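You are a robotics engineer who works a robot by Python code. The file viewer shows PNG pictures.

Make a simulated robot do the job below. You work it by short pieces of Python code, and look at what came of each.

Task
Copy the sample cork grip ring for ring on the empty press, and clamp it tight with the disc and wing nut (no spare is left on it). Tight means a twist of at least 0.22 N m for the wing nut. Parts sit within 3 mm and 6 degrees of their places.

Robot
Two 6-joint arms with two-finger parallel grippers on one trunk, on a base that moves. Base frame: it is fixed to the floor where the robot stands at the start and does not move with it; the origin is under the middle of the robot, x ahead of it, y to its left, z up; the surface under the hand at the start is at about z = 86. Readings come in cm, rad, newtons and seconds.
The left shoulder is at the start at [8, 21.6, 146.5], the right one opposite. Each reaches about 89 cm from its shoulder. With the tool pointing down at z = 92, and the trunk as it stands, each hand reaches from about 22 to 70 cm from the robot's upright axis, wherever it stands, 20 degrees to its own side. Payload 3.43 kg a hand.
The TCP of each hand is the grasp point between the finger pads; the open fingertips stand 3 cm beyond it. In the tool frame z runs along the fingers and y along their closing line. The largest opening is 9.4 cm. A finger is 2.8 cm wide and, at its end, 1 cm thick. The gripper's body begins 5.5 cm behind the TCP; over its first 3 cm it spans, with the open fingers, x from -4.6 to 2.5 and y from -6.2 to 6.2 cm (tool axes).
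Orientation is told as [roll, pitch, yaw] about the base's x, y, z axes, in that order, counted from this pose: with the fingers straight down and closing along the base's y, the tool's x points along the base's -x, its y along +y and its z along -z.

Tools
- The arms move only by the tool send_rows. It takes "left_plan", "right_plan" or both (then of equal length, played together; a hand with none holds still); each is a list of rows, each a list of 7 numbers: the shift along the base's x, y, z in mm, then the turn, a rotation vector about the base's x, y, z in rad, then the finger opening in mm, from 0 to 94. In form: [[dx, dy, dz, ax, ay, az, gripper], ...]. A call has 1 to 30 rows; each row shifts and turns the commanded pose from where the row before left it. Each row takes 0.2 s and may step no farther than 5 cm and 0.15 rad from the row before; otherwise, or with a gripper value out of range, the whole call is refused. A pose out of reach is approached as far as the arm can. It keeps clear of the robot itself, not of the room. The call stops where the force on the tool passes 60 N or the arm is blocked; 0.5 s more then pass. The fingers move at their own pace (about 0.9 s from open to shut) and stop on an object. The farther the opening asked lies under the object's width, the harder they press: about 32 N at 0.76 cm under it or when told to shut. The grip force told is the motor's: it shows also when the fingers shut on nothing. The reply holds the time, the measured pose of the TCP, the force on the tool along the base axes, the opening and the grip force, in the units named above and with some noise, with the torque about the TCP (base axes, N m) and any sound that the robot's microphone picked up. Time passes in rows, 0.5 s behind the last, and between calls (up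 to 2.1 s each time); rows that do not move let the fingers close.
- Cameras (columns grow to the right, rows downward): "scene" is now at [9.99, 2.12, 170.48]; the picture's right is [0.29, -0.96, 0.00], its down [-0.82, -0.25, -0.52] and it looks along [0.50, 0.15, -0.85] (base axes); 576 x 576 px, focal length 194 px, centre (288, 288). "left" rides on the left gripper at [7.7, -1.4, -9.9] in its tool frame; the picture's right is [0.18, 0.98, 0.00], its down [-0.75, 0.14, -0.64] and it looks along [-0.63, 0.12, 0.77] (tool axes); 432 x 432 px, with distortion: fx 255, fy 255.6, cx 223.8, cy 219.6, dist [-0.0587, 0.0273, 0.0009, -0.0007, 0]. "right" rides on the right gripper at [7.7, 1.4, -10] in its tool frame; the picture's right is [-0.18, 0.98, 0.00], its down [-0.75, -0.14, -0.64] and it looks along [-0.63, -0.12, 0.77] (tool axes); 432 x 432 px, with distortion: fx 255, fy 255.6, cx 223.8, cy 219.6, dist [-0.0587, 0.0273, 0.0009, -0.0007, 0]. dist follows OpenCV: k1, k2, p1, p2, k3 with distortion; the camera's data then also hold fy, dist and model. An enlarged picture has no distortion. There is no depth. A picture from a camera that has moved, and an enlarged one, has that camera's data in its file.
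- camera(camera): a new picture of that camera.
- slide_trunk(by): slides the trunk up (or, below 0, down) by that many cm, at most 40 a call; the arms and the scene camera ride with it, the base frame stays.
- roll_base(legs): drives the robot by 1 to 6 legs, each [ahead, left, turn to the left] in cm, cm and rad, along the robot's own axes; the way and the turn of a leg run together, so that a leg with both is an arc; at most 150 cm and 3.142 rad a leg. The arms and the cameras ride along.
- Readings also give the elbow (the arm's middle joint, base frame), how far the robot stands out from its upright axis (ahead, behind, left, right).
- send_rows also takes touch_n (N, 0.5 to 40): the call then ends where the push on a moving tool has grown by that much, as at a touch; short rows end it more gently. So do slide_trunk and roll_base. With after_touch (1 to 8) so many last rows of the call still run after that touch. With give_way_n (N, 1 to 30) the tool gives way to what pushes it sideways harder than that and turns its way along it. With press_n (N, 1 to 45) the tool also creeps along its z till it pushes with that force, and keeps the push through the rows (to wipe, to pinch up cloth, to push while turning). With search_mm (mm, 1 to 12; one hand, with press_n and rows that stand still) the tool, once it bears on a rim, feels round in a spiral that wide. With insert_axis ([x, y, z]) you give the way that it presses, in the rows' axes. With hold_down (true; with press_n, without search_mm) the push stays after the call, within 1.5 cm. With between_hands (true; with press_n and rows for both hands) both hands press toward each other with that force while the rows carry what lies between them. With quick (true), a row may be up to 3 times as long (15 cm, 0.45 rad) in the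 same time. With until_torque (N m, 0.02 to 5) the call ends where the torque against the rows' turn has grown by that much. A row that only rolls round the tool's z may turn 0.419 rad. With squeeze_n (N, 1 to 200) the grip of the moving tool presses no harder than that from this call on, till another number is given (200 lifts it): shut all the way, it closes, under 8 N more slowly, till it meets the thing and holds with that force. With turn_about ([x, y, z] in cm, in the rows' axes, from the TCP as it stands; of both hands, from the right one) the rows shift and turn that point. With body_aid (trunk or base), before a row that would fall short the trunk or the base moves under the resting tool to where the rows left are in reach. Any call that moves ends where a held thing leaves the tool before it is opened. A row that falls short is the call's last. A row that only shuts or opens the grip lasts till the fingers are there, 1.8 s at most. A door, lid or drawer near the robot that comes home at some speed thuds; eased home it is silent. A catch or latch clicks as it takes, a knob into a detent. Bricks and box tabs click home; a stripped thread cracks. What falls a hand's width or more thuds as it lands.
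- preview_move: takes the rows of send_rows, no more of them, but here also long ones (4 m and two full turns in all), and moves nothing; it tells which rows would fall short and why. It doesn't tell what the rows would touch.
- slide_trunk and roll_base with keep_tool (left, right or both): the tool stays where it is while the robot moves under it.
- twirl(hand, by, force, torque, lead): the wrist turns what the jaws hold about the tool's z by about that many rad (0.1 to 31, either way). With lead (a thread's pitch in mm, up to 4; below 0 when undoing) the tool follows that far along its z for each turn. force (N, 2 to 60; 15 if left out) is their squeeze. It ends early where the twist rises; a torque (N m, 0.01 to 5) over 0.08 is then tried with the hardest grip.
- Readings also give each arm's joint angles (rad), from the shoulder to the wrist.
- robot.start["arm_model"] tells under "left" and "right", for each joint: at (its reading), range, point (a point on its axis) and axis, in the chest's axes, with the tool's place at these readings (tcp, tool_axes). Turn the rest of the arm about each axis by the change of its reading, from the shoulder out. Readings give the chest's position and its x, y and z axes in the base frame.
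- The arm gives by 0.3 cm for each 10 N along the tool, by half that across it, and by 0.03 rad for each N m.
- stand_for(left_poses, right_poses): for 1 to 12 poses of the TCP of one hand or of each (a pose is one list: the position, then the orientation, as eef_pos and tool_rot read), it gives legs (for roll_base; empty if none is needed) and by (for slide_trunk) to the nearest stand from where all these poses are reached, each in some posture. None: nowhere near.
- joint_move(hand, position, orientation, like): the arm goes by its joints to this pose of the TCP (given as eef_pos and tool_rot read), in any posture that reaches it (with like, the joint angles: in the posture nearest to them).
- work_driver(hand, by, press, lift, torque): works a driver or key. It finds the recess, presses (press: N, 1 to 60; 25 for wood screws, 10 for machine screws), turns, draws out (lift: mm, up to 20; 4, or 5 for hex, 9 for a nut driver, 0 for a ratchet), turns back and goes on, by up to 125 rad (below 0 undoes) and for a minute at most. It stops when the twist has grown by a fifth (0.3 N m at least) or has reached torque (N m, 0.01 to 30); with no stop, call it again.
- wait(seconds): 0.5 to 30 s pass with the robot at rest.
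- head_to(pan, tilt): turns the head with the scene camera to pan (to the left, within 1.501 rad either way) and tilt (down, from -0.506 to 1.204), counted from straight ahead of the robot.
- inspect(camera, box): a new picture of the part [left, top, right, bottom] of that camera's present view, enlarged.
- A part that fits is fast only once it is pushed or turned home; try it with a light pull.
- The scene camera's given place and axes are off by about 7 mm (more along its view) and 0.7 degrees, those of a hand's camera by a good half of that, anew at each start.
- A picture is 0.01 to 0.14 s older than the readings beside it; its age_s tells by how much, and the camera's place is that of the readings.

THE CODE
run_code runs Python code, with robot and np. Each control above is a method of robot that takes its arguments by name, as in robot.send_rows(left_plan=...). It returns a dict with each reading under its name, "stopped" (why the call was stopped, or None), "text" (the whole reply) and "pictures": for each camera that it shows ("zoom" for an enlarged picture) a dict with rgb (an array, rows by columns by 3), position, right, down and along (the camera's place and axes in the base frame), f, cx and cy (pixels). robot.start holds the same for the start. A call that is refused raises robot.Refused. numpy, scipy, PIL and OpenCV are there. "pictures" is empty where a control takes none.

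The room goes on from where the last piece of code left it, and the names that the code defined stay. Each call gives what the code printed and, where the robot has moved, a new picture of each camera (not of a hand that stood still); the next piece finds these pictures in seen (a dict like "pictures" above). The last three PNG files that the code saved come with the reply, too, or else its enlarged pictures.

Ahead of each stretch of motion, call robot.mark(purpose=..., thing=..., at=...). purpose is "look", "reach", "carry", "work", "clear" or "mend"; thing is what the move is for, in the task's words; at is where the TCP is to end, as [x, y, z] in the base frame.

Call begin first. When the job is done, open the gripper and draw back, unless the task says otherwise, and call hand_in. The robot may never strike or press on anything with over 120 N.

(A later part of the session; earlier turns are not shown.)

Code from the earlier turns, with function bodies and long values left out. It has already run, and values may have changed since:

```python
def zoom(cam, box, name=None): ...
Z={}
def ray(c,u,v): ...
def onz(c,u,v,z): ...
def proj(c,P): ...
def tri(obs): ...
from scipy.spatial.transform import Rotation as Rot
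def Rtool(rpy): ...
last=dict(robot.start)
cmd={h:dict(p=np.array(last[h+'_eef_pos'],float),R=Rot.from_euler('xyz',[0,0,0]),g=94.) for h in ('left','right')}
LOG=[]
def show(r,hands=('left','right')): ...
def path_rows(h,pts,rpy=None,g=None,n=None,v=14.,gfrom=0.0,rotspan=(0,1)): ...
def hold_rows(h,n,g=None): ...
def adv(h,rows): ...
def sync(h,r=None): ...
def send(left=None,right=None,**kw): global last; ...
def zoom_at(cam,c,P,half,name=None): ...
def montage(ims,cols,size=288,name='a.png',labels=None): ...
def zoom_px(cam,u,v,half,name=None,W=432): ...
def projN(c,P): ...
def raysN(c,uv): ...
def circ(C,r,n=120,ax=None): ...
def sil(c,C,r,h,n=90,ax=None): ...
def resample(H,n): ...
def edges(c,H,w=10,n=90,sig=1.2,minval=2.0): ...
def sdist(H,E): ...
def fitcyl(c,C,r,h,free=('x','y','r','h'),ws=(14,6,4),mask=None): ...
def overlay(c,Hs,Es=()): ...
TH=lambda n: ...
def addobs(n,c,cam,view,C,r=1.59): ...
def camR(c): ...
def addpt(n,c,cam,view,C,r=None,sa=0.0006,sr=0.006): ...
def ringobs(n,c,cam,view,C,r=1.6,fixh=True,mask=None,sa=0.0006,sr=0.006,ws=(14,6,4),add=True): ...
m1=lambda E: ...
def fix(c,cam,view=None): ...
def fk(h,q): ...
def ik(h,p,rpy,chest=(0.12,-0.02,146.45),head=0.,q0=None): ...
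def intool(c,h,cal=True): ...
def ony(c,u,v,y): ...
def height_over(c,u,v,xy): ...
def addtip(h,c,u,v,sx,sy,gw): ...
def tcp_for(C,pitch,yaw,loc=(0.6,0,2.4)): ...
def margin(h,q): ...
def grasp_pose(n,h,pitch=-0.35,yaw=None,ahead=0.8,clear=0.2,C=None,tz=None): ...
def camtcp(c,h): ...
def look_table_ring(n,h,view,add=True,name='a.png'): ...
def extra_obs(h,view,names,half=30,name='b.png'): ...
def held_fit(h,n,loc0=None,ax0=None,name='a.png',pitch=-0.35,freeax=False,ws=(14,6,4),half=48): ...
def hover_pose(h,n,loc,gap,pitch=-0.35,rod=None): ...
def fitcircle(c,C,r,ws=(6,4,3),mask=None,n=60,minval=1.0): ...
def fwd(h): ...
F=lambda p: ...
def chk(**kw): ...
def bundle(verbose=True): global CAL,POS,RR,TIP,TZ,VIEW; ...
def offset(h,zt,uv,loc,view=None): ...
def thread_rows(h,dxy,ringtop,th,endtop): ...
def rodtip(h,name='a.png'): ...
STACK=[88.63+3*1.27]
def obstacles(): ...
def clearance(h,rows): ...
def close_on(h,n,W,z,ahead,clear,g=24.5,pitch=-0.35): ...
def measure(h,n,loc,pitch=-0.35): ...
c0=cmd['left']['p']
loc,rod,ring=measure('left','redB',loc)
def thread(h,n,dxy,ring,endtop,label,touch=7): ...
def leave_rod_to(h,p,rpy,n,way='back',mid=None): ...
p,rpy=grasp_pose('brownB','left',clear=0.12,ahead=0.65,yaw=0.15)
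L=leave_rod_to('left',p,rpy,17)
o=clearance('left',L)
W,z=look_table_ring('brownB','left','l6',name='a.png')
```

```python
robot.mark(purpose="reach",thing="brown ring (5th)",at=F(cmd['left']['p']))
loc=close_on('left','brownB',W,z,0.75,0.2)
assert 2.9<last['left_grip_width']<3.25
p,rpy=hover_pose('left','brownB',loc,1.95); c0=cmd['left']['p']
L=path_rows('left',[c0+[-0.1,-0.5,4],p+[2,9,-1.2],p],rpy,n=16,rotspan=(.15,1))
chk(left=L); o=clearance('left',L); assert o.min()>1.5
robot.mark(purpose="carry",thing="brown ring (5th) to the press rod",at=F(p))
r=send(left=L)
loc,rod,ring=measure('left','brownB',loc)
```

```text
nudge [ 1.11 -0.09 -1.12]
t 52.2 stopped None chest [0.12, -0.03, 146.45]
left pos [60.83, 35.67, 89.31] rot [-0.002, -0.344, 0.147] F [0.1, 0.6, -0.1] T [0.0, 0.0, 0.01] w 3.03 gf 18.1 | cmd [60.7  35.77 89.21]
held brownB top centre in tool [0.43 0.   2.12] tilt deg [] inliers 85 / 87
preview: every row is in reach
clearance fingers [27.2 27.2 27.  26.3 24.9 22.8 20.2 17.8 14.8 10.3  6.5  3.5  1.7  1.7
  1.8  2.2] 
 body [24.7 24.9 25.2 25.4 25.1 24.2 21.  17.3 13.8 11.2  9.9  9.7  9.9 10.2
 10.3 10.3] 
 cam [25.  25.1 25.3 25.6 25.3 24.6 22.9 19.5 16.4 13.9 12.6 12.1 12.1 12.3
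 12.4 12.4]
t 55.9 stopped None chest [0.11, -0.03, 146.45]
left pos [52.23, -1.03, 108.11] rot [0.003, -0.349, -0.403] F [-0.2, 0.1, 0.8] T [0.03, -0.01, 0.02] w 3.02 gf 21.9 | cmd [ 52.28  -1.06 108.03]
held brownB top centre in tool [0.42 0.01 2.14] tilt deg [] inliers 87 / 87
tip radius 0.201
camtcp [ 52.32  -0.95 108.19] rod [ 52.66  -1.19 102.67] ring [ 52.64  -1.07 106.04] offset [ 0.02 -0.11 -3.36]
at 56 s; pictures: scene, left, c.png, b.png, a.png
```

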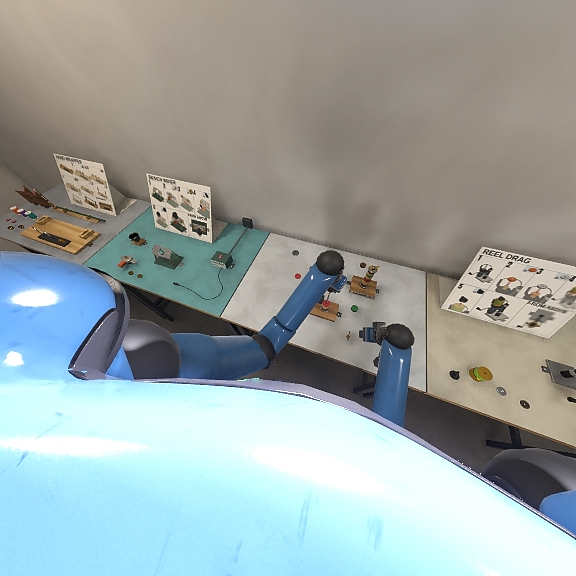

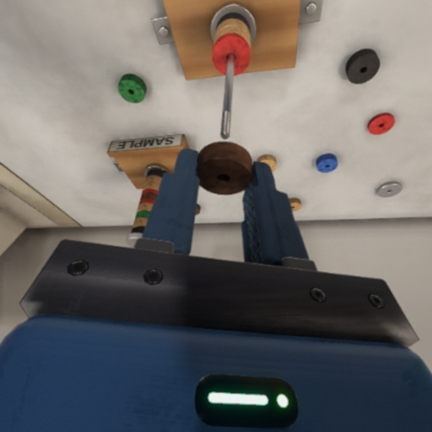

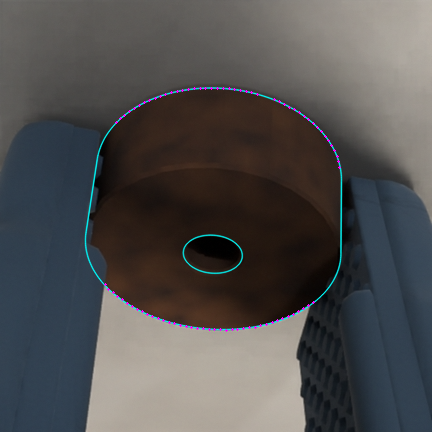

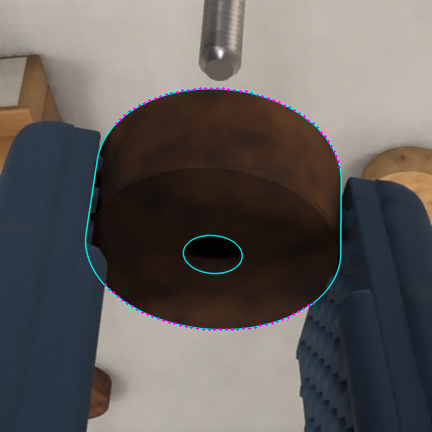

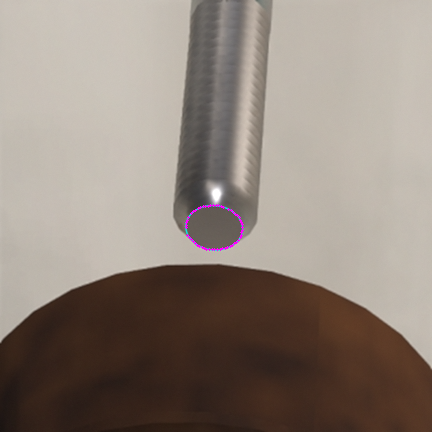

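```python
r=thread('left','brownB',(-0.02,-0.08),ring,96.0,"brown ring (5th)")
```

```text
t 60.5 stopped None chest [0.11, -0.05, 146.45]
left pos [52.31, -1.12, 98.03] rot [0.003, -0.349, -0.403] F [1.0, -2.2, 0.8] T [-0.04, -0.02, -0.04] w 3.02 gf 21.9 | cmd [52.26 -1.14 98.  ]
camtcp [52.2  -1.11 98.21] ring top [52.53 -1.23 96.05]
at 61 s; pictures: scene, left, a.png
```

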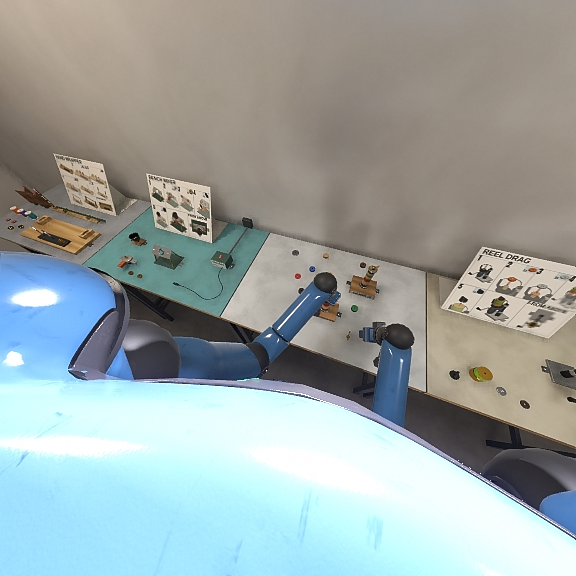

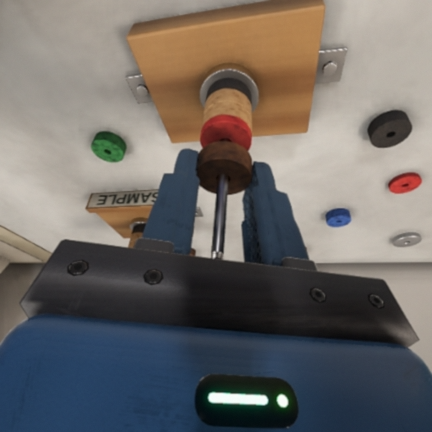

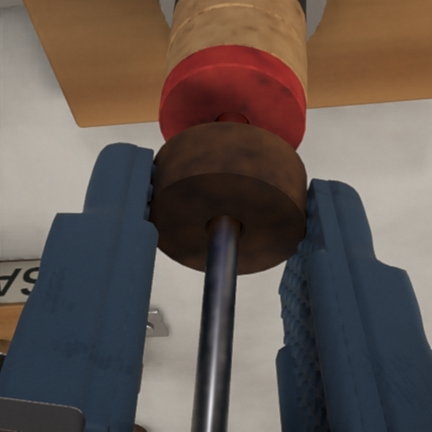

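```python
STACK[0]+=1.27
p,rpy=grasp_pose('redA','left',clear=0.02,ahead=0.25,yaw=-0.15); print(p)
c0=cmd['left']['p']; cmd['left']['g']=48
L=[[0,0,0,0,0,0,48]]+path_rows('left',[c0+[0.1,0,4],c0+[1.5,0.8,8.3],[59,7,105],p+[-1.3,-1.3,5],p+[-0.1,-0.1,1.8],p],rpy,n=15,rotspan=(.3,.85))
chk(left=L); o=clearance('left',L); assert o.min()>0.5
robot.mark(purpose="reach",thing="thin red ring (6th), after letting go of the brown ring",at=F(p))
r=send(left=L)
W,z=look_table_ring('redA','left','l7',name='a.png')
zs=zoom_px('right',390,215,42,'b.png')
```

```text
[67.81 15.91 89.22]
preview: every row is in reach
clearance fingers [ 0.9  1.   1.6  2.   1.6  0.6  0.7  2.7  6.3  9.   9.8  9.6 10.  10.7
 10.8 10.7] 
 body [ 0.9  1.1  1.8  3.3  5.6  7.7  7.5  7.1  7.3  7.9  9.2 10.5 11.5 10.6
  9.7  9.4] 
 cam [ 5.1  5.2  5.5  6.3  7.9  9.8  9.6  9.5  9.8 10.  10.6 11.9 11.6 10.7
 10.   9.7]
t 64.6 stopped None chest [0.11, -0.03, 146.45]
left pos [67.96, 15.85, 89.29] rot [0.001, -0.347, -0.152] F [0.5, 0.4, 0.6] T [-0.01, 0.03, 0.01] w 4.8 gf 0.2 | cmd [67.81 15.91 89.22]
redA seen at [67.87 15.94 86.59] npts 83 camtcp [67.91 15.97 89.45] ahead 0.25 side -0.04 clear 0.19
at 65 s; pictures: scene, left, a.png, b.png
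```

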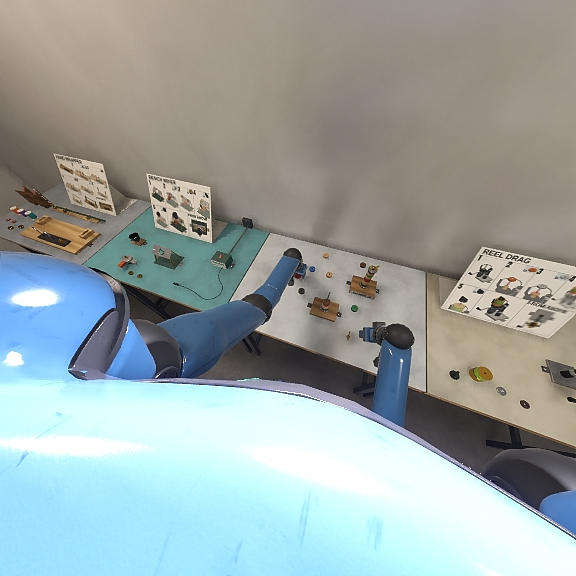

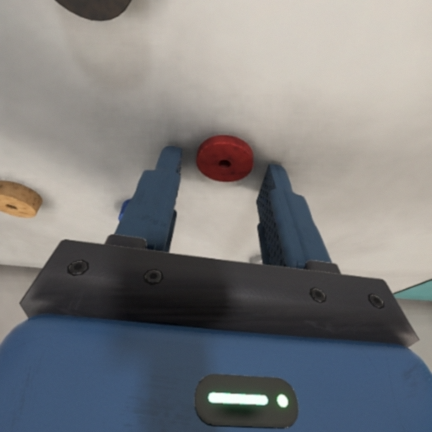

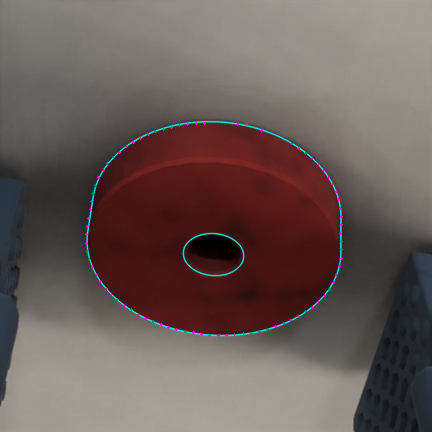

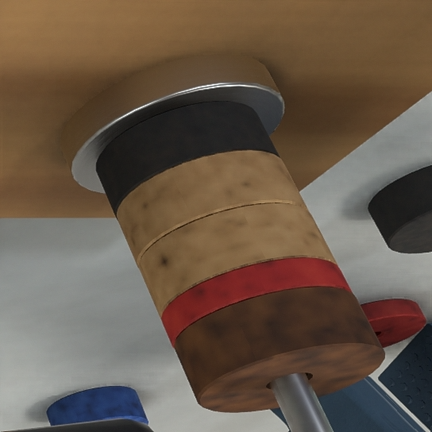

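```python
robot.mark(purpose="reach",thing="thin red ring (6th)",at=F(cmd['left']['p']))
loc=close_on('left','redA',W,z,0.42,0.08)
assert 2.9<last['left_grip_width']<3.25 and loc[2]<2.75
p,rpy=hover_pose('left','redA',loc,1.9); c0=cmd['left']['p']
L=path_rows('left',[c0+[-0.3,-0.3,4],p+[4.5,5,-1.2],p],rpy,n=12,rotspan=(.15,1))
chk(left=L); o=clearance('left',L); assert o.min()>1.3
robot.mark(purpose="carry",thing="thin red ring (6th) to the press rod",at=F(p))
r=send(left=L)
loc,rod,ring=measure('left','redA',loc)
```

```text
nudge [-1.77 -0.09 -1.08]
t 65.6 stopped None chest [0.12, -0.03, 146.45]
left pos [67.75, 15.85, 89.28] rot [-0.001, -0.347, -0.152] F [-0.6, 0.1, 0.9] T [0.01, 0.01, 0.03] w 3.09 gf 25.5 | cmd [67.64 15.9  89.12]
held redA top centre in tool [0.85 0.01 2.63] tilt deg [] inliers 80 / 98
preview: every row is in reach
clearance fingers [11.2 11.4 11.6 11.4 11.2 10.8  7.5  4.4  1.9  1.5  1.5  2. ] 
 body [ 9.4 10.  11.3 12.1 10.4  8.4  7.3  7.3  8.1  9.2  9.8 10.1] 
 cam [ 9.8 10.3 11.4 13.  11.5 10.   9.5  9.5 10.2 11.1 11.8 12.2]
t 68.5 stopped None chest [0.11, -0.03, 146.45]
left pos [52.58, -0.95, 107.94] rot [0.002, -0.345, -0.4] F [0.3, -0.5, 0.7] T [0.01, -0.03, 0.0] w 3.09 gf 25.4 | cmd [ 52.49  -1.15 107.97]
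held redA top centre in tool [0.83 0.01 2.67] tilt deg [] inliers 98 / 98
tip radius 0.200
camtcp [ 52.57  -0.82 108.01] rod [ 52.6   -1.1  102.67] ring [ 52.69  -0.85 105.21] offset [-0.1  -0.25 -2.54]
at 68 s; pictures: scene, left, c.png, b.png, a.png
```

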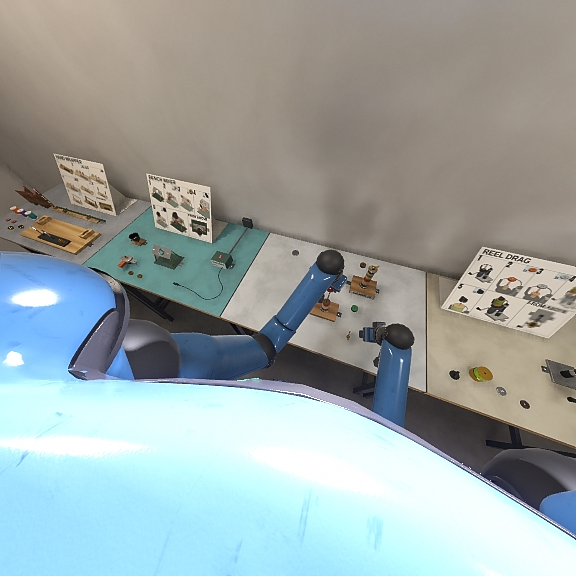

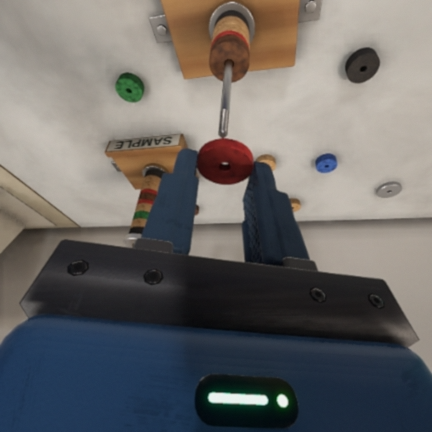

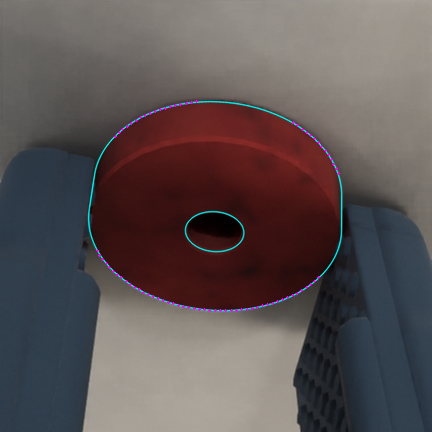

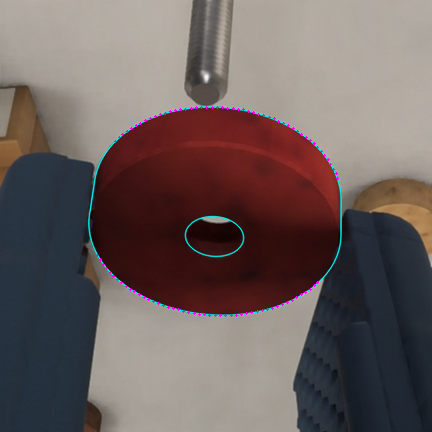

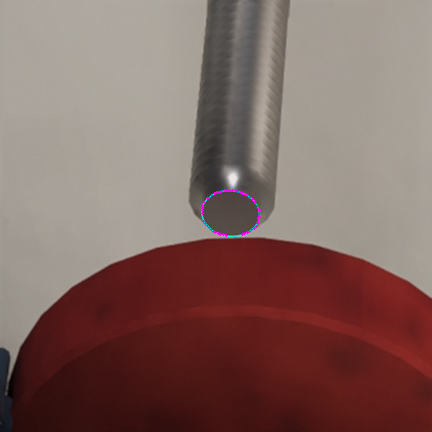

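```python
r=thread('left','redA',(-0.07,-0.21),ring,95.5,"thin red ring (6th)")
for pitch,bx,dz in ((-0.35,14,0),(-0.45,14,0),(-0.45,14,-3),(-0.35,15,-3),(-0.5,13,-3)):
    print('pitch',pitch,'base',bx,'trunk',dz); ch=(0.12+bx,0,146.45+dz)
    for h,ns in (('left',['rodtop','corkB','corkA','blackA','disc']),('right',['rodtop','green','corkB'])):
        o=[]
        for n in ns:
            C=POS[n]+([0,0,2.7] if n=='rodtop' else [0,0,-.5]); sh=np.array([ch[0]+8,21.6 if h=='left' else -21.6]); yaw=np.arctan2(*(C[:2]-sh)[::-1])
            q,e=ik(h,tcp_for(C,pitch,yaw),[0,pitch,yaw],ch); o.append(f"{n}:{'%.2f'%margin(h,q) if e<.05 else 'X%.1f'%e}")
        print('  ',h,' '.join(o))
p,rpy=grasp_pose('corkA','left',yaw=-0.26)
print(robot.stand_for(left_poses=[F(p)+rpy])['text'])
```

```text
t 73.1 stopped None chest [0.1, -0.03, 146.45]
left pos [52.62, -1.29, 98.31] rot [0.002, -0.345, -0.4] F [-0.9, -0.3, -1.0] T [-0.02, -0.02, 0.04] w 3.09 gf 25.1 | cmd [52.42 -1.36 98.26]
camtcp [52.65 -1.18 98.37] ring top [52.77 -1.21 95.58]
pitch -0.35 base 14 trunk 0
   left rodtop:0.11 corkB:0.85 corkA:X1.1 blackA:0.72 disc:0.69
   right rodtop:0.11 green:0.73 corkB:0.85
pitch -0.45 base 14 trunk 0
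   left rodtop:0.24 corkB:0.94 corkA:0.27 blackA:0.78 disc:0.82
   right rodtop:0.24 green:0.71 corkB:0.94
pitch -0.45 base 14 trunk -3
   left rodtop:0.13 corkB:0.84 corkA:0.63 blackA:0.68 disc:0.97
   right rodtop:0.13 green:0.62 corkB:0.84
pitch -0.35 base 15 trunk -3
   left rodtop:0.01 corkB:0.73 corkA:0.56 blackA:0.63 disc:0.86
   right rodtop:0.00 green:0.62 corkB:0.73
pitch -0.5 base 13 trunk -3
   left rodtop:0.20 corkB:0.91 corkA:0.61 blackA:0.70 disc:0.95
   right rodtop:0.18 green:0.63 corkB:0.91
legs: [[15.0, 0.0, 0.0], [0.0, 0.0, -0.262]]
by: -20.0
at 73 s; pictures: scene, left, a.png
```

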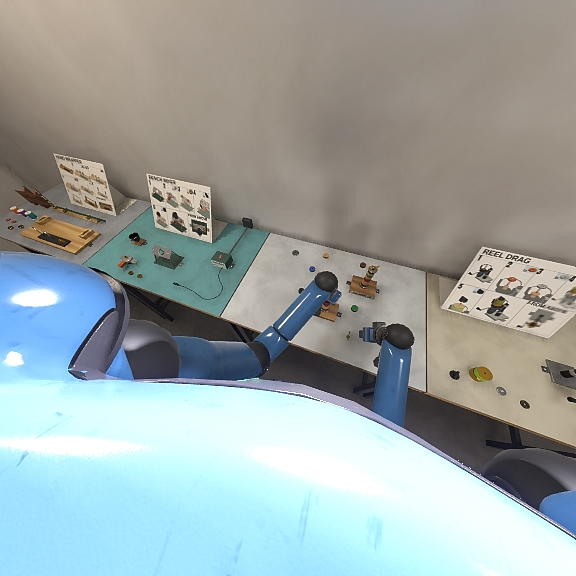

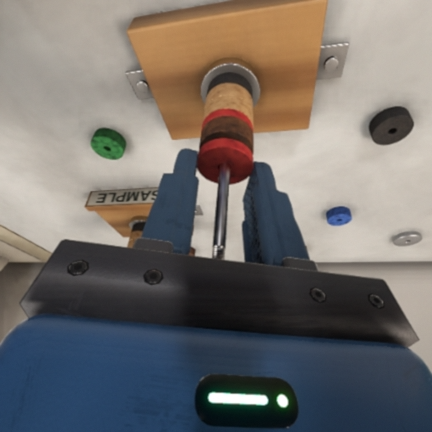

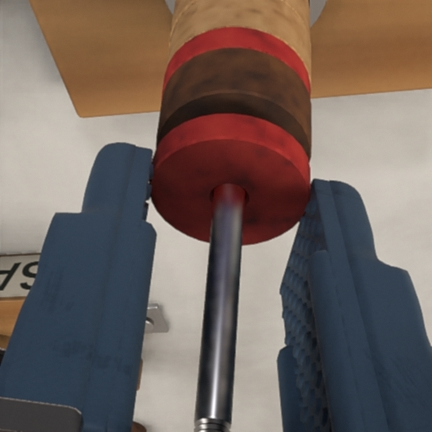

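```python
c=fix(seen['scene'],'scene')
print('feet',onz(c,259,355,0),onz(c,356,388,0))
zf=zoom('scene',[225,300,425,500],'a.png')
STACK[0]+=0.635
c0=cmd['left']['p']; cmd['left']['g']=48; tg=c0+[1.5,-0.3,8.8]
L=[[0,0,0,0,0,0,48]]+path_rows('left',[c0+[0.1,0,4.5],tg],n=5)
chk(left=L); o=clearance('left',L)
```

```text
feet [38.93 39.9   0.  ] [ 37.39 -41.66   0.  ]
preview: every row is in reach
clearance fingers [0.6 0.8 1.8 1.9 2.  2.3] 
 body [1.1 1.4 2.7 4.9 7.  8.4] 
 cam [ 5.   5.1  5.8  7.3  9.1 10.4]
at 73 s; pictures: scene, a.png
```

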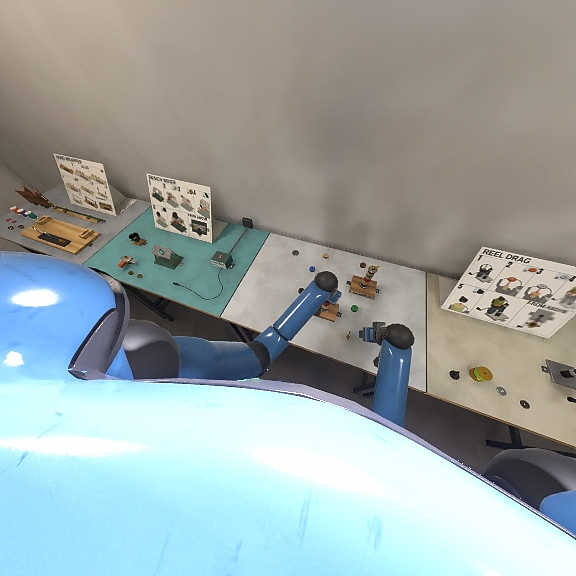

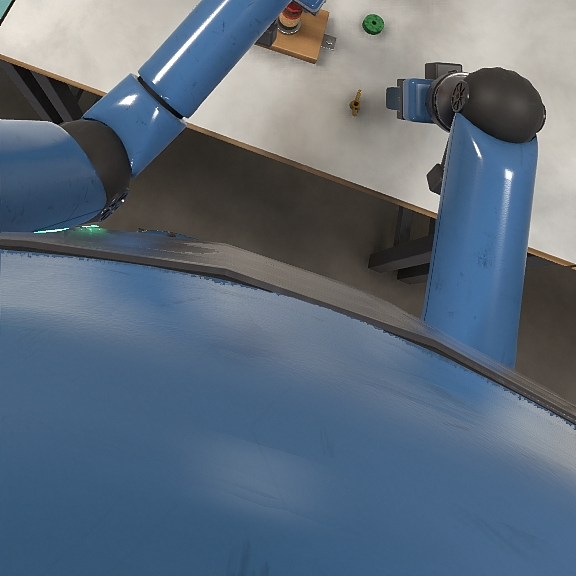

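```python
robot.mark(purpose="clear",thing="thin red ring (6th)",at=F(tg))
r=send(left=L)
assert r['left_eef_pos'][2]>106.6
before={h:np.array(r[h+'_eef_pos']) for h in cmd}; b0=np.array(r['robot x, y, heading'])
robot.mark(purpose="reach",thing="cork ring (7th)",at=F(tg+[15,0,0]))
r=robot.roll_base(legs=[[15,0,0]]); last=r; LOG.append(r); print(r['text'])
for h in cmd: print(h,np.array(r[h+'_eef_pos'])-before[h])
```

```text
t 75.1 stopped None chest [0.14, -0.05, 146.45]
left pos [54.1, -1.54, 107.27] rot [0.003, -0.344, -0.402] F [0.8, -0.5, -0.9] T [-0.01, -0.01, -0.03] w 4.8 gf 0.1 | cmd [ 53.92  -1.66 107.06]
time: 76.9
left_eef_pos: [69.51, -1.54, 106.97]
left_tool_rot: [0.001, -0.343, -0.4]
left_force: [1.0, -0.7, -0.2]
left_torque: [-0.01, 0.04, -0.01]
left_grip_width: 4.8
left_gripper_force: 0.2
left_joint angles: [-0.476, 0.333, 0.0, 1.775, -0.03, -1.765, 0.066]
left_elbow: [37.11, 14.35, 113.42]
right_eef_pos: [57.31, -19.87, 96.66]
right_tool_rot: [-0.003, -0.345, 0.202]
right_force: [-0.1, -0.3, 0.3]
right_torque: [0.02, 0.03, -0.01]
right_grip_width: 4.77
right_gripper_force: 0.1
right_joint angles: [-0.012, -0.225, 0.0, 2.096, 0.063, -1.529, -0.183]
right_elbow: [18.79, -21.65, 110.31]
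trunk travel left (down, up): [-79.6, 4.4]
robot x, y, heading: [15.18, -0.05, -0.002]
stands out: [57.6, 35.1, 31.0, 30.5]
chest position: [15.6, 0.0, 146.45]
chest axes: [[1.0, 0.0, -0.0028], [0.0, 1.0, 0.0], [0.0028, 0.0, 1.0]]
head pan, tilt: [0.295, 1.021]
left [15.41  0.   -0.3 ]
right [15.52 -0.01 -0.23]
at 77 s; pictures: scene, right, left
```

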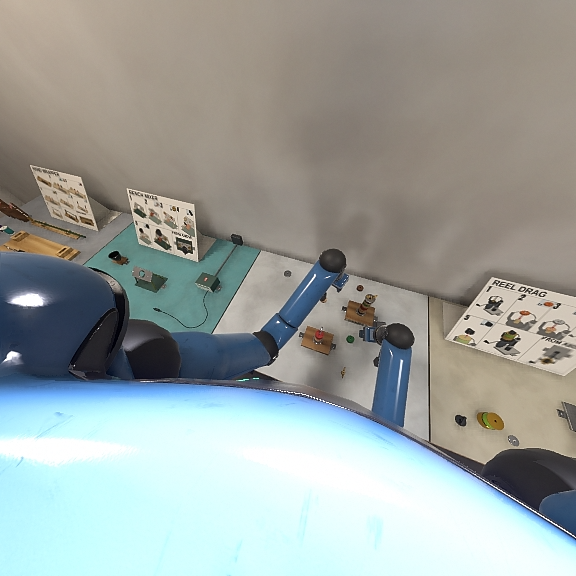

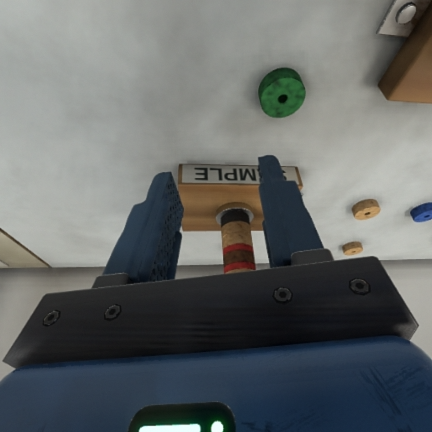

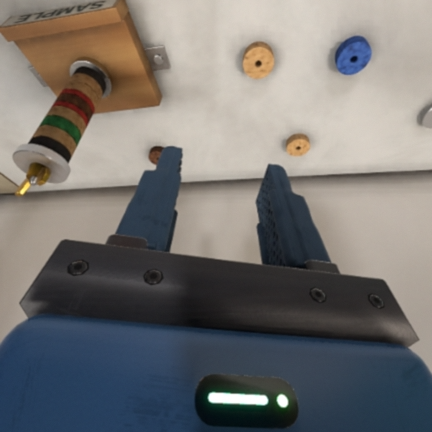

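```python
b1=np.array(last['robot x, y, heading'])
def ride(b0,b1):
    Rz=Rot.from_euler('z',b1[2]-b0[2])
    for h in cmd:
        cmd[h]['p']=Rz.apply(cmd[h]['p']-[b0[0],b0[1],0])+[b1[0],b1[1],0]; cmd[h]['R']=Rz*cmd[h]['R']
ride(b0,b1)
def locate(h,n,half=34):
    c=robot.camera(camera=h)['pictures'][h]; z=zoom_at(h,fix(c,h),POS[n]-[0,0,.4],half); zf=fix(z,h)
    v,E,H=fitcyl(zf,POS[n],RR,TH(n)-0.06,free=('x','y','z'),ws=(25,8,4)); W=np.array([v['x'],v['y'],v['z']])
    print(h,n,W,W-POS[n],len(E)); return overlay(z,[H],[E])
ims=[locate('left',n) for n in ('corkB','blue','corkA')]+[locate('right',n) for n in ('green','corkB')]
montage(ims,5,240)
for h in cmd: print(h,cmd[h]['p'],camtcp(robot.camera(camera=h)['pictures'][h],h)[0])
Z['samplenut2']=zoom_px('left',40,165,38,'b.png')
```

```text
left corkB [72.8   0.31 87.24] [-0.21  0.04  0.07] 76
left blue [74.06  9.68 87.13] [-0.14  0.04 -0.04] 88
left corkA [85.17  4.51 87.22] [-0.25  0.    0.06] 77
right green [ 57.1  -14.8   87.14] [ 0.05 -0.11 -0.03] 90
right corkB [72.94  0.07 87.22] [-0.06 -0.2   0.05] 90
left [ 69.21  -1.82 107.06] [ 69.23  -1.43 107.07]
right [ 57.25 -20.13  97.  ] [ 57.25 -19.91  96.73]
at 77 s; pictures: a.png, b.png
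```

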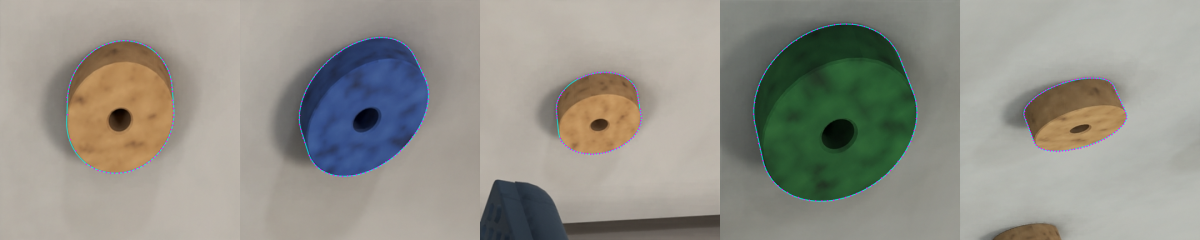

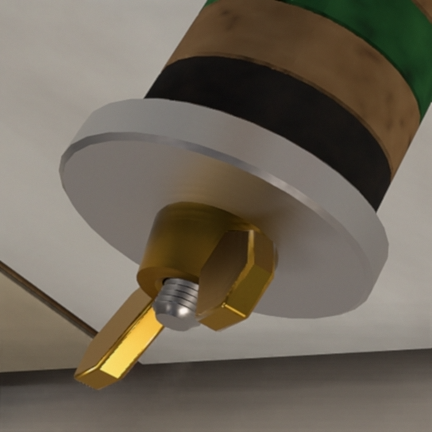

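```python
for h in cmd:
    cmd[h]['p']=(camtcp(robot.camera(camera=h)['pictures'][h],h)[0]+np.array(last[h+'_eef_pos'])+cmd[h]['p'])/3
YAW={'left':-0.5,'right':0.5}; PIT=-0.42
for n in ('corkB','corkA','disc'): POS[n]=POS[n]+[-0.1,0,0]
p,rpy=grasp_pose('corkB','left',pitch=PIT,clear=0.3,ahead=0.65,yaw=-0.42); print(p)
L=path_rows('left',[p+[-0.2,-0.1,3],p],rpy,n=8,rotspan=(0,.8))
chk(left=L); o=clearance('left',L); assert o.min()>1
robot.mark(purpose="reach",thing="cork ring (7th)",at=F(p))
r=send(left=L)
W,z=look_table_ring('corkB','left','x',add=False,name='a.png')
print(ik('left',hover_pose('left','corkB',np.array([.45,0,2.2]),2,PIT)[0],[0,PIT,-.5],last['chest position']))
```

```text
[72.35  0.52 89.51]
preview: every row is in reach
clearance fingers [ 9.   9.   9.3  9.7 10.2 10.5 10.7 10.8] 
 body [12.6 11.5 10.1  9.1  8.8  7.9  7.3  7. ] 
 cam [7.4 5.9 4.8 4.7 4.7 4.7 4.4 4.2]
t 78.9 stopped None chest [15.3, -0.03, 146.45]
left pos [72.15, 0.52, 89.63] rot [0.005, -0.414, -0.42] F [0.5, 0.4, -1.3] T [0.01, -0.01, -0.04] w 4.8 gf 0.0 | cmd [72.35  0.52 89.51]
corkB seen at [73.02  0.4  87.23] npts 69 camtcp [72.09  0.78 89.67] ahead 1.06 side 0.02 clear 0.38
(array([-0.71, -0.07,  0.  ,  2.31, -0.09, -1.83,  0.17]), np.float64(3.6485357343425086e-14))
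at 79 s; pictures: scene, left, a.png
```

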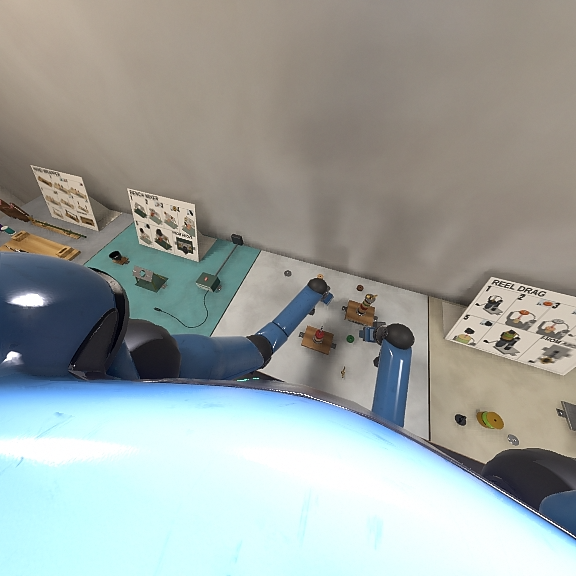

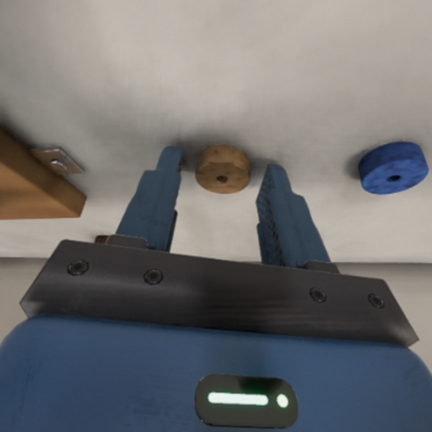

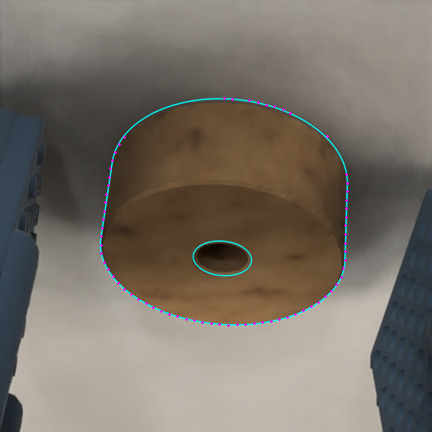

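```python
cmd['left']['p']+=[-0.15,0.05,0.08]; cmd['right']['p']+=[-0.15,0,0.12]
robot.mark(purpose="reach",thing="cork ring (7th)",at=F(cmd['left']['p']))
loc=close_on('left','corkB',W,z,0.72,0.2,pitch=PIT)
assert 2.9<last['left_grip_width']<3.25
p,rpy=hover_pose('left','corkB',loc,1.9,PIT); c0=cmd['left']['p']
L=path_rows('left',[c0+[-0.3,0,4],[64.5,0.8,103.5],p+[3,0.4,-0.3],p],rpy,n=12,rotspan=(.15,1))
chk(left=L); o=clearance('left',L); assert o.min()>1.3
robot.mark(purpose="carry",thing="cork ring (7th) to the press rod",at=F(p))
r=send(left=L)
loc,rod,ring=measure('left','corkB',loc,PIT)
```

```text
nudge [ 3.23 -1.16 -1.84]
t 80.1 stopped None chest [15.23, -0.03, 146.45]
left pos [72.6, 0.45, 89.46] rot [0.005, -0.414, -0.42] F [-0.7, 0.5, 0.4] T [-0.01, 0.01, 0.0] w 3.01 gf 24.7 | cmd [72.52  0.45 89.41]
held corkB top centre in tool [ 0.42 -0.03  2.23] tilt deg [] inliers 68 / 83
preview: every row is in reach
clearance fingers [11.6 11.5 11.5 11.4 11.2  9.2  7.2  5.1  3.2  2.   1.9  2.1] 
 body [ 7.2  7.5  8.1  8.4  7.4  6.9  6.8  6.8  7.7  8.8  9.6 10.2] 
 cam [ 4.4  4.5  4.9  4.6  3.8  3.5  4.4  6.6  8.9 10.6 11.6 12.2]
t 82.8 stopped None chest [15.24, -0.02, 146.45]
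left pos [52.15, -0.71, 108.03] rot [0.003, -0.414, -0.494] F [-0.8, 0.5, -0.4] T [-0.01, -0.01, -0.01] w 3.01 gf 24.8 | cmd [ 52.14  -0.91 108.05]
held corkB top centre in tool [0.29 0.   2.43] tilt deg [] inliers 84 / 85
tip radius 0.200
camtcp [ 52.1   -0.84 108.14] rod [ 52.6   -1.25 102.67] ring [ 52.74  -1.16 105.8 ] offset [-0.14 -0.08 -3.13]
at 83 s; pictures: scene, left, c.png, b.png, a.png
```

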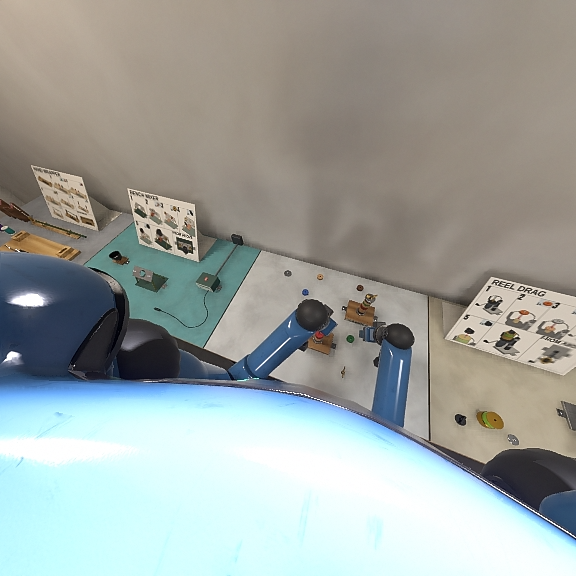

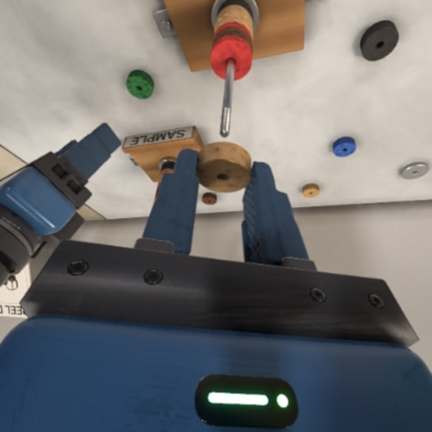

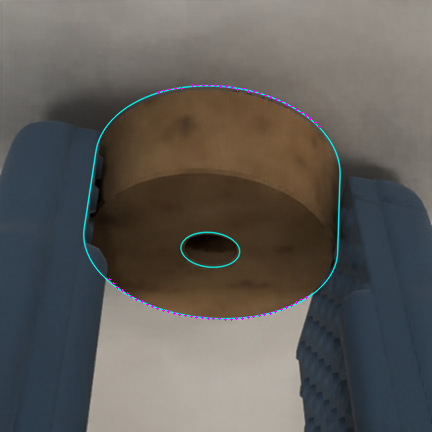

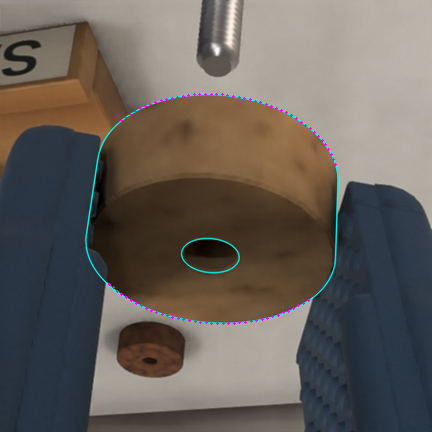

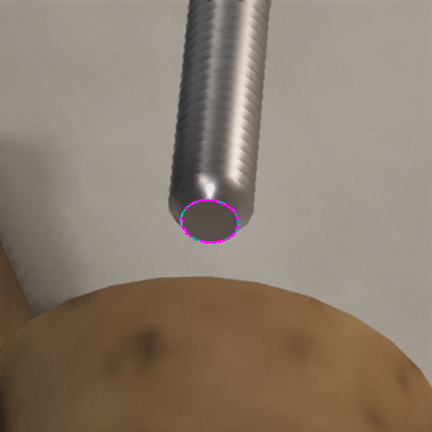

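```python
l2,a2,_=held_fit('left','corkB',loc,name='c.png',pitch=PIT,freeax=True)
r=thread('left','corkB',(-0.12,-0.08),ring,96.55,"cork ring (7th)")
```

```text
held corkB top centre in tool [0.27 0.01 2.47] tilt deg [-0.43] inliers 84 / 85
t 85.7 stopped stopped in row 11 (left hand): the force on the tool changed by as much as was asked; the commanded pose now lies on the row's line, as far along as the tool got chest [15.26, -0.03, 146.45]
left pos [52.08, -0.97, 103.99] rot [0.002, -0.415, -0.495] F [-1.2, 0.1, -1.0] T [0.01, 0.05, 0.01] w 3.01 gf 24.3 | cmd [ 52.08  -0.97 103.99]
camtcp [ 51.87  -0.9  103.94] ring top [ 52.5   -1.24 101.6 ]
at 86 s; pictures: scene, left, c.png, a.png
```

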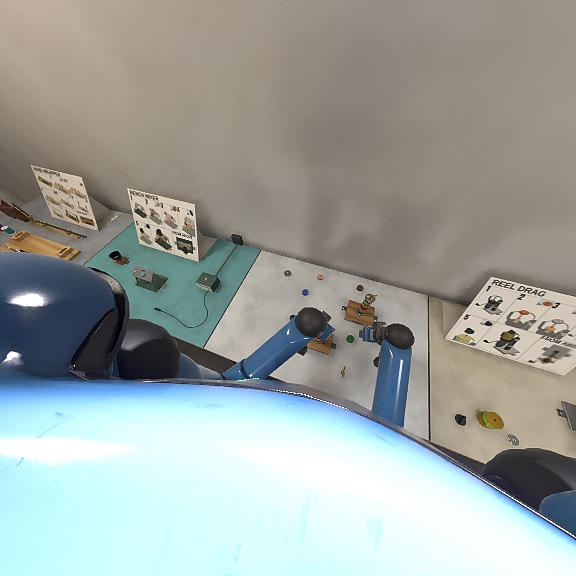

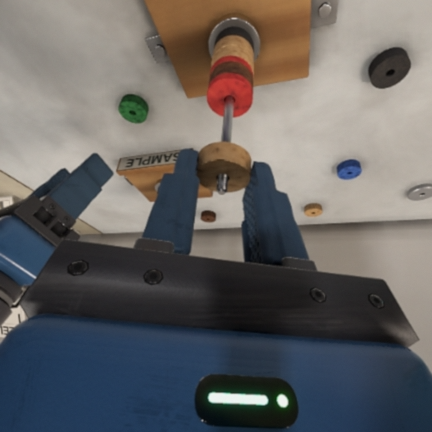

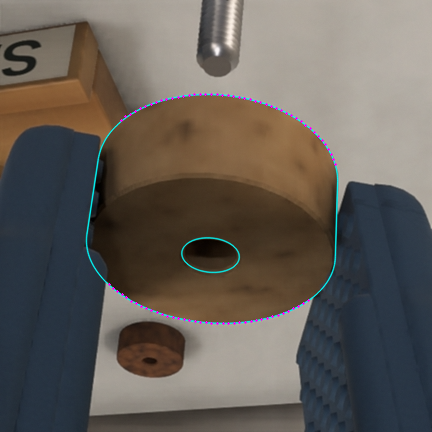

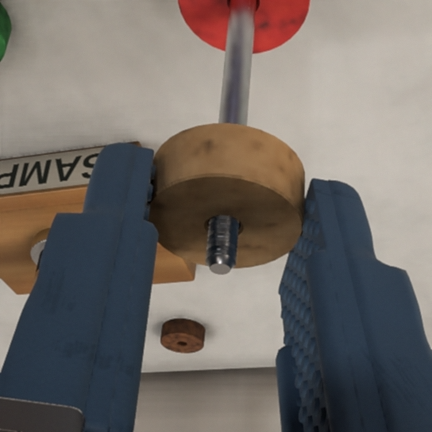

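```python
rows=[[0,0,-4,0,0,0,24.5]]*2+[[0,0,-8.5,0,0,0,24.5]]*5
robot.mark(purpose="carry",thing="cork ring (7th) down the press rod",at=F(cmd['left']['p']+[0,0,-5.05]))
r=send(left=rows,touch_n=10,give_way_n=2.5)
z=zoom_px('left',220,175,75,'a.png'); t,Rt=camtcp(z,'left'); print('camtcp',t,'ring top',t+Rt@loc)
```

```text
t 88.2 stopped None chest [15.22, -0.02, 146.45]
left pos [51.99, -0.91, 98.99] rot [0.005, -0.418, -0.496] F [0.0, 0.5, -0.4] T [-0.03, 0.0, 0.0] w 3.01 gf 24.6 | cmd [52.08 -0.97 98.94]
camtcp [51.91 -0.88 98.97] ring top [52.55 -1.22 96.63]
at 88 s; pictures: scene, left, a.png
```

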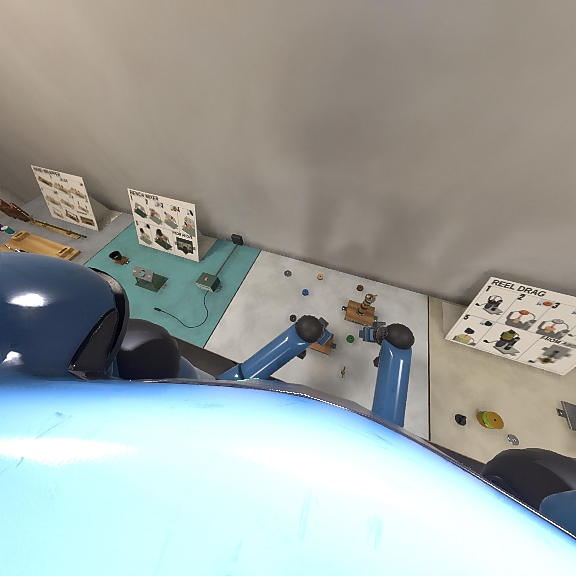

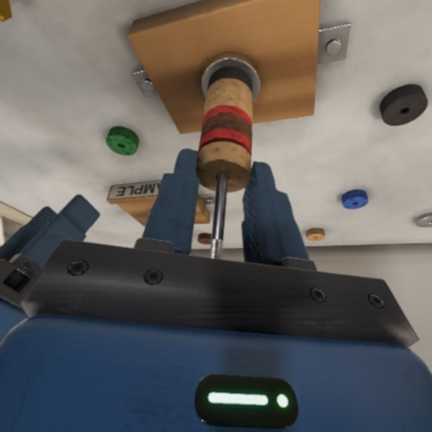

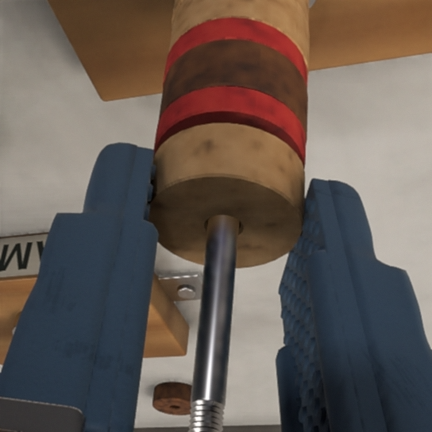

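```python
STACK[0]+=1.27
PA=-0.46
pl,rl=grasp_pose('corkA','left',pitch=PA,clear=0.2,ahead=0.6,yaw=-0.27)
ch=np.array(last['chest position'])
q,e=ik('left',pl,rl,ch); print(pl,q,e); PL=np.array(fk('left',q)[2])+ch; print(PL)
ph,rh=hover_pose('right','green',np.array([.45,0,2.3]),1.9,PIT)
def seg(P): return np.vstack([np.linspace(P[i],P[i+1],12) for i in range(len(P)-1)])
for dz in (0,-8):
    q,e=ik('right',ph+[0,0,dz],rh,ch); PR=np.array(fk('right',q)[2])+ch
    A=seg(PL[1:]); B=seg(PR[1:]); cs=np.array([[x,y,z_] for x in(-7,4) for y in(-6.2,6.2) for z_ in(-5.5,-14)])@Rtool(rh).T+ph+[0,0,dz]
    print(q,np.linalg.norm(A[:,None]-B[None],axis=2).min(),np.linalg.norm(A[:,None]-cs[None],axis=2).min())
pr,rr_=grasp_pose('green','right',pitch=PIT,clear=0.25,ahead=0.8,yaw=0.2)
c0=cmd['left']['p']; cmd['left']['g']=48
L=[[0,0,0,0,0,0,48]]+path_rows('left',[c0+[0.15,0,3.5],c0+[3,-0.4,7.6],[66,1.5,105.5],pl+[-2.5,-0.3,5],pl+[-0.15,0,1.8],pl],rl,n=17,rotspan=(.3,.85))
Rr=hold_rows('right',10)+path_rows('right',[pr+[0,-0.2,2.5],pr],rr_,n=8,rotspan=(0,.8))
chk(left=L,right=Rr); o=clearance('left',L); o2=clearance('right',Rr)
```

```text
[84.65  4.69 89.41] [-0.27  0.66  0.    0.63  0.   -0.83 -0.  ] 1.2082591720929724e-10
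[[ 23.18  21.54 156.66]
 [ 23.19  21.54 146.47]
 [ 29.6   19.79 137.87]
 [ 47.41  14.91 120.07]
 [ 55.86  12.6  113.72]
 [ 75.88   7.12 107.78]
 [ 78.87   6.3  101.51]]
[-0.64 -0.11  0.    2.35 -0.06 -1.82  0.11] 18.615007637219502 7.274806104811652
[-0.64 -0.21  0.    2.17 -0.06 -1.54  0.13] 18.636444249227846 9.255659969585425
preview: every row is in reach
clearance fingers [ 0.8  0.8  0.9  2.1  1.7  1.8  3.2  5.6  8.6 11.7 12.7 14.1 15.6 16.7
 17.6 18.4 18.7 18.7] 
 body [ 2.   2.2  2.8  4.2  6.   7.4  7.4  7.5  8.4 10.1 11.6 13.6 14.1 14.9
 15.7 16.3 16.5 16.5] 
 cam [ 5.9  6.   6.3  7.1  8.3  9.4  8.4  7.   6.4  6.3  7.2  9.2 10.8 12.3
 13.8 14.1 13.7 13.5]
clearance fingers [9.4 9.4 9.4 9.4 9.4 9.4 9.4 9.4 9.4 9.4 9.3 8.4 6.6 4.9 3.7 2.9 2.7 2.7] 
 body [9.3 9.3 9.3 9.3 9.3 9.3 9.3 9.3 9.3 9.3 9.3 9.2 8.9 7.8 6.8 6.4 6.4 6.1] 
 cam [15.2 15.2 15.2 15.2 15.2 15.2 15.2 15.2 15.2 15.2 14.7 13.6 12.1 10.6
  9.6  9.   8.1  7.8]
at 88 s; pictures: scene
```

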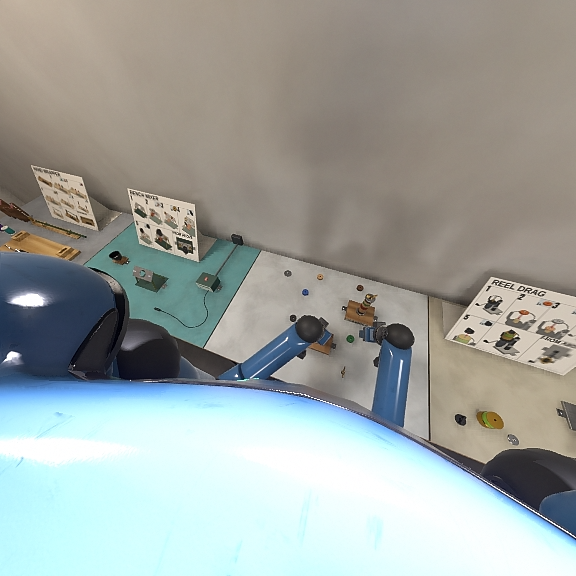

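```python
robot.mark(purpose="reach",thing="green ring (8th) and cork ring (9th), after letting go of the 7th",at=F(pr))
r=send(left=L,right=Rr)
W,z=look_table_ring('green','right','x',add=False,name='a.png')
W2,z2=look_table_ring('corkA','left','x',add=False,name='b.png')
cs=robot.camera(camera='scene')['pictures']['scene']; _=zoom_at('scene',fix(cs,'scene'),[52.6,-1.2,95],20,'c.png')
```

```text
t 92.9 stopped None chest [15.25, -0.02, 146.45]
left pos [84.7, 4.79, 89.48] rot [0.003, -0.462, -0.272] F [-0.1, 0.3, -0.7] T [-0.02, 0.03, 0.0] w 4.83 gf 0.0 | cmd [84.65  4.69 89.41]
right pos [56.26, -14.7, 89.33] rot [0.0, -0.419, 0.206] F [-0.3, 0.7, 0.6] T [0.01, -0.01, 0.0] w 4.77 gf 0.1 | cmd [ 56.3  -14.85  89.46]
green seen at [ 57.14 -14.69  87.12] npts 70 camtcp [ 56.28 -14.71  89.23] ahead 0.89 side -0.16 clear 0.06
corkA seen at [85.45  4.65 87.15] npts 65 camtcp [84.64  4.86 89.45] ahead 0.73 side 0.01 clear 0.24
at 93 s; pictures: scene, right, left, a.png, b.png, c.png
```

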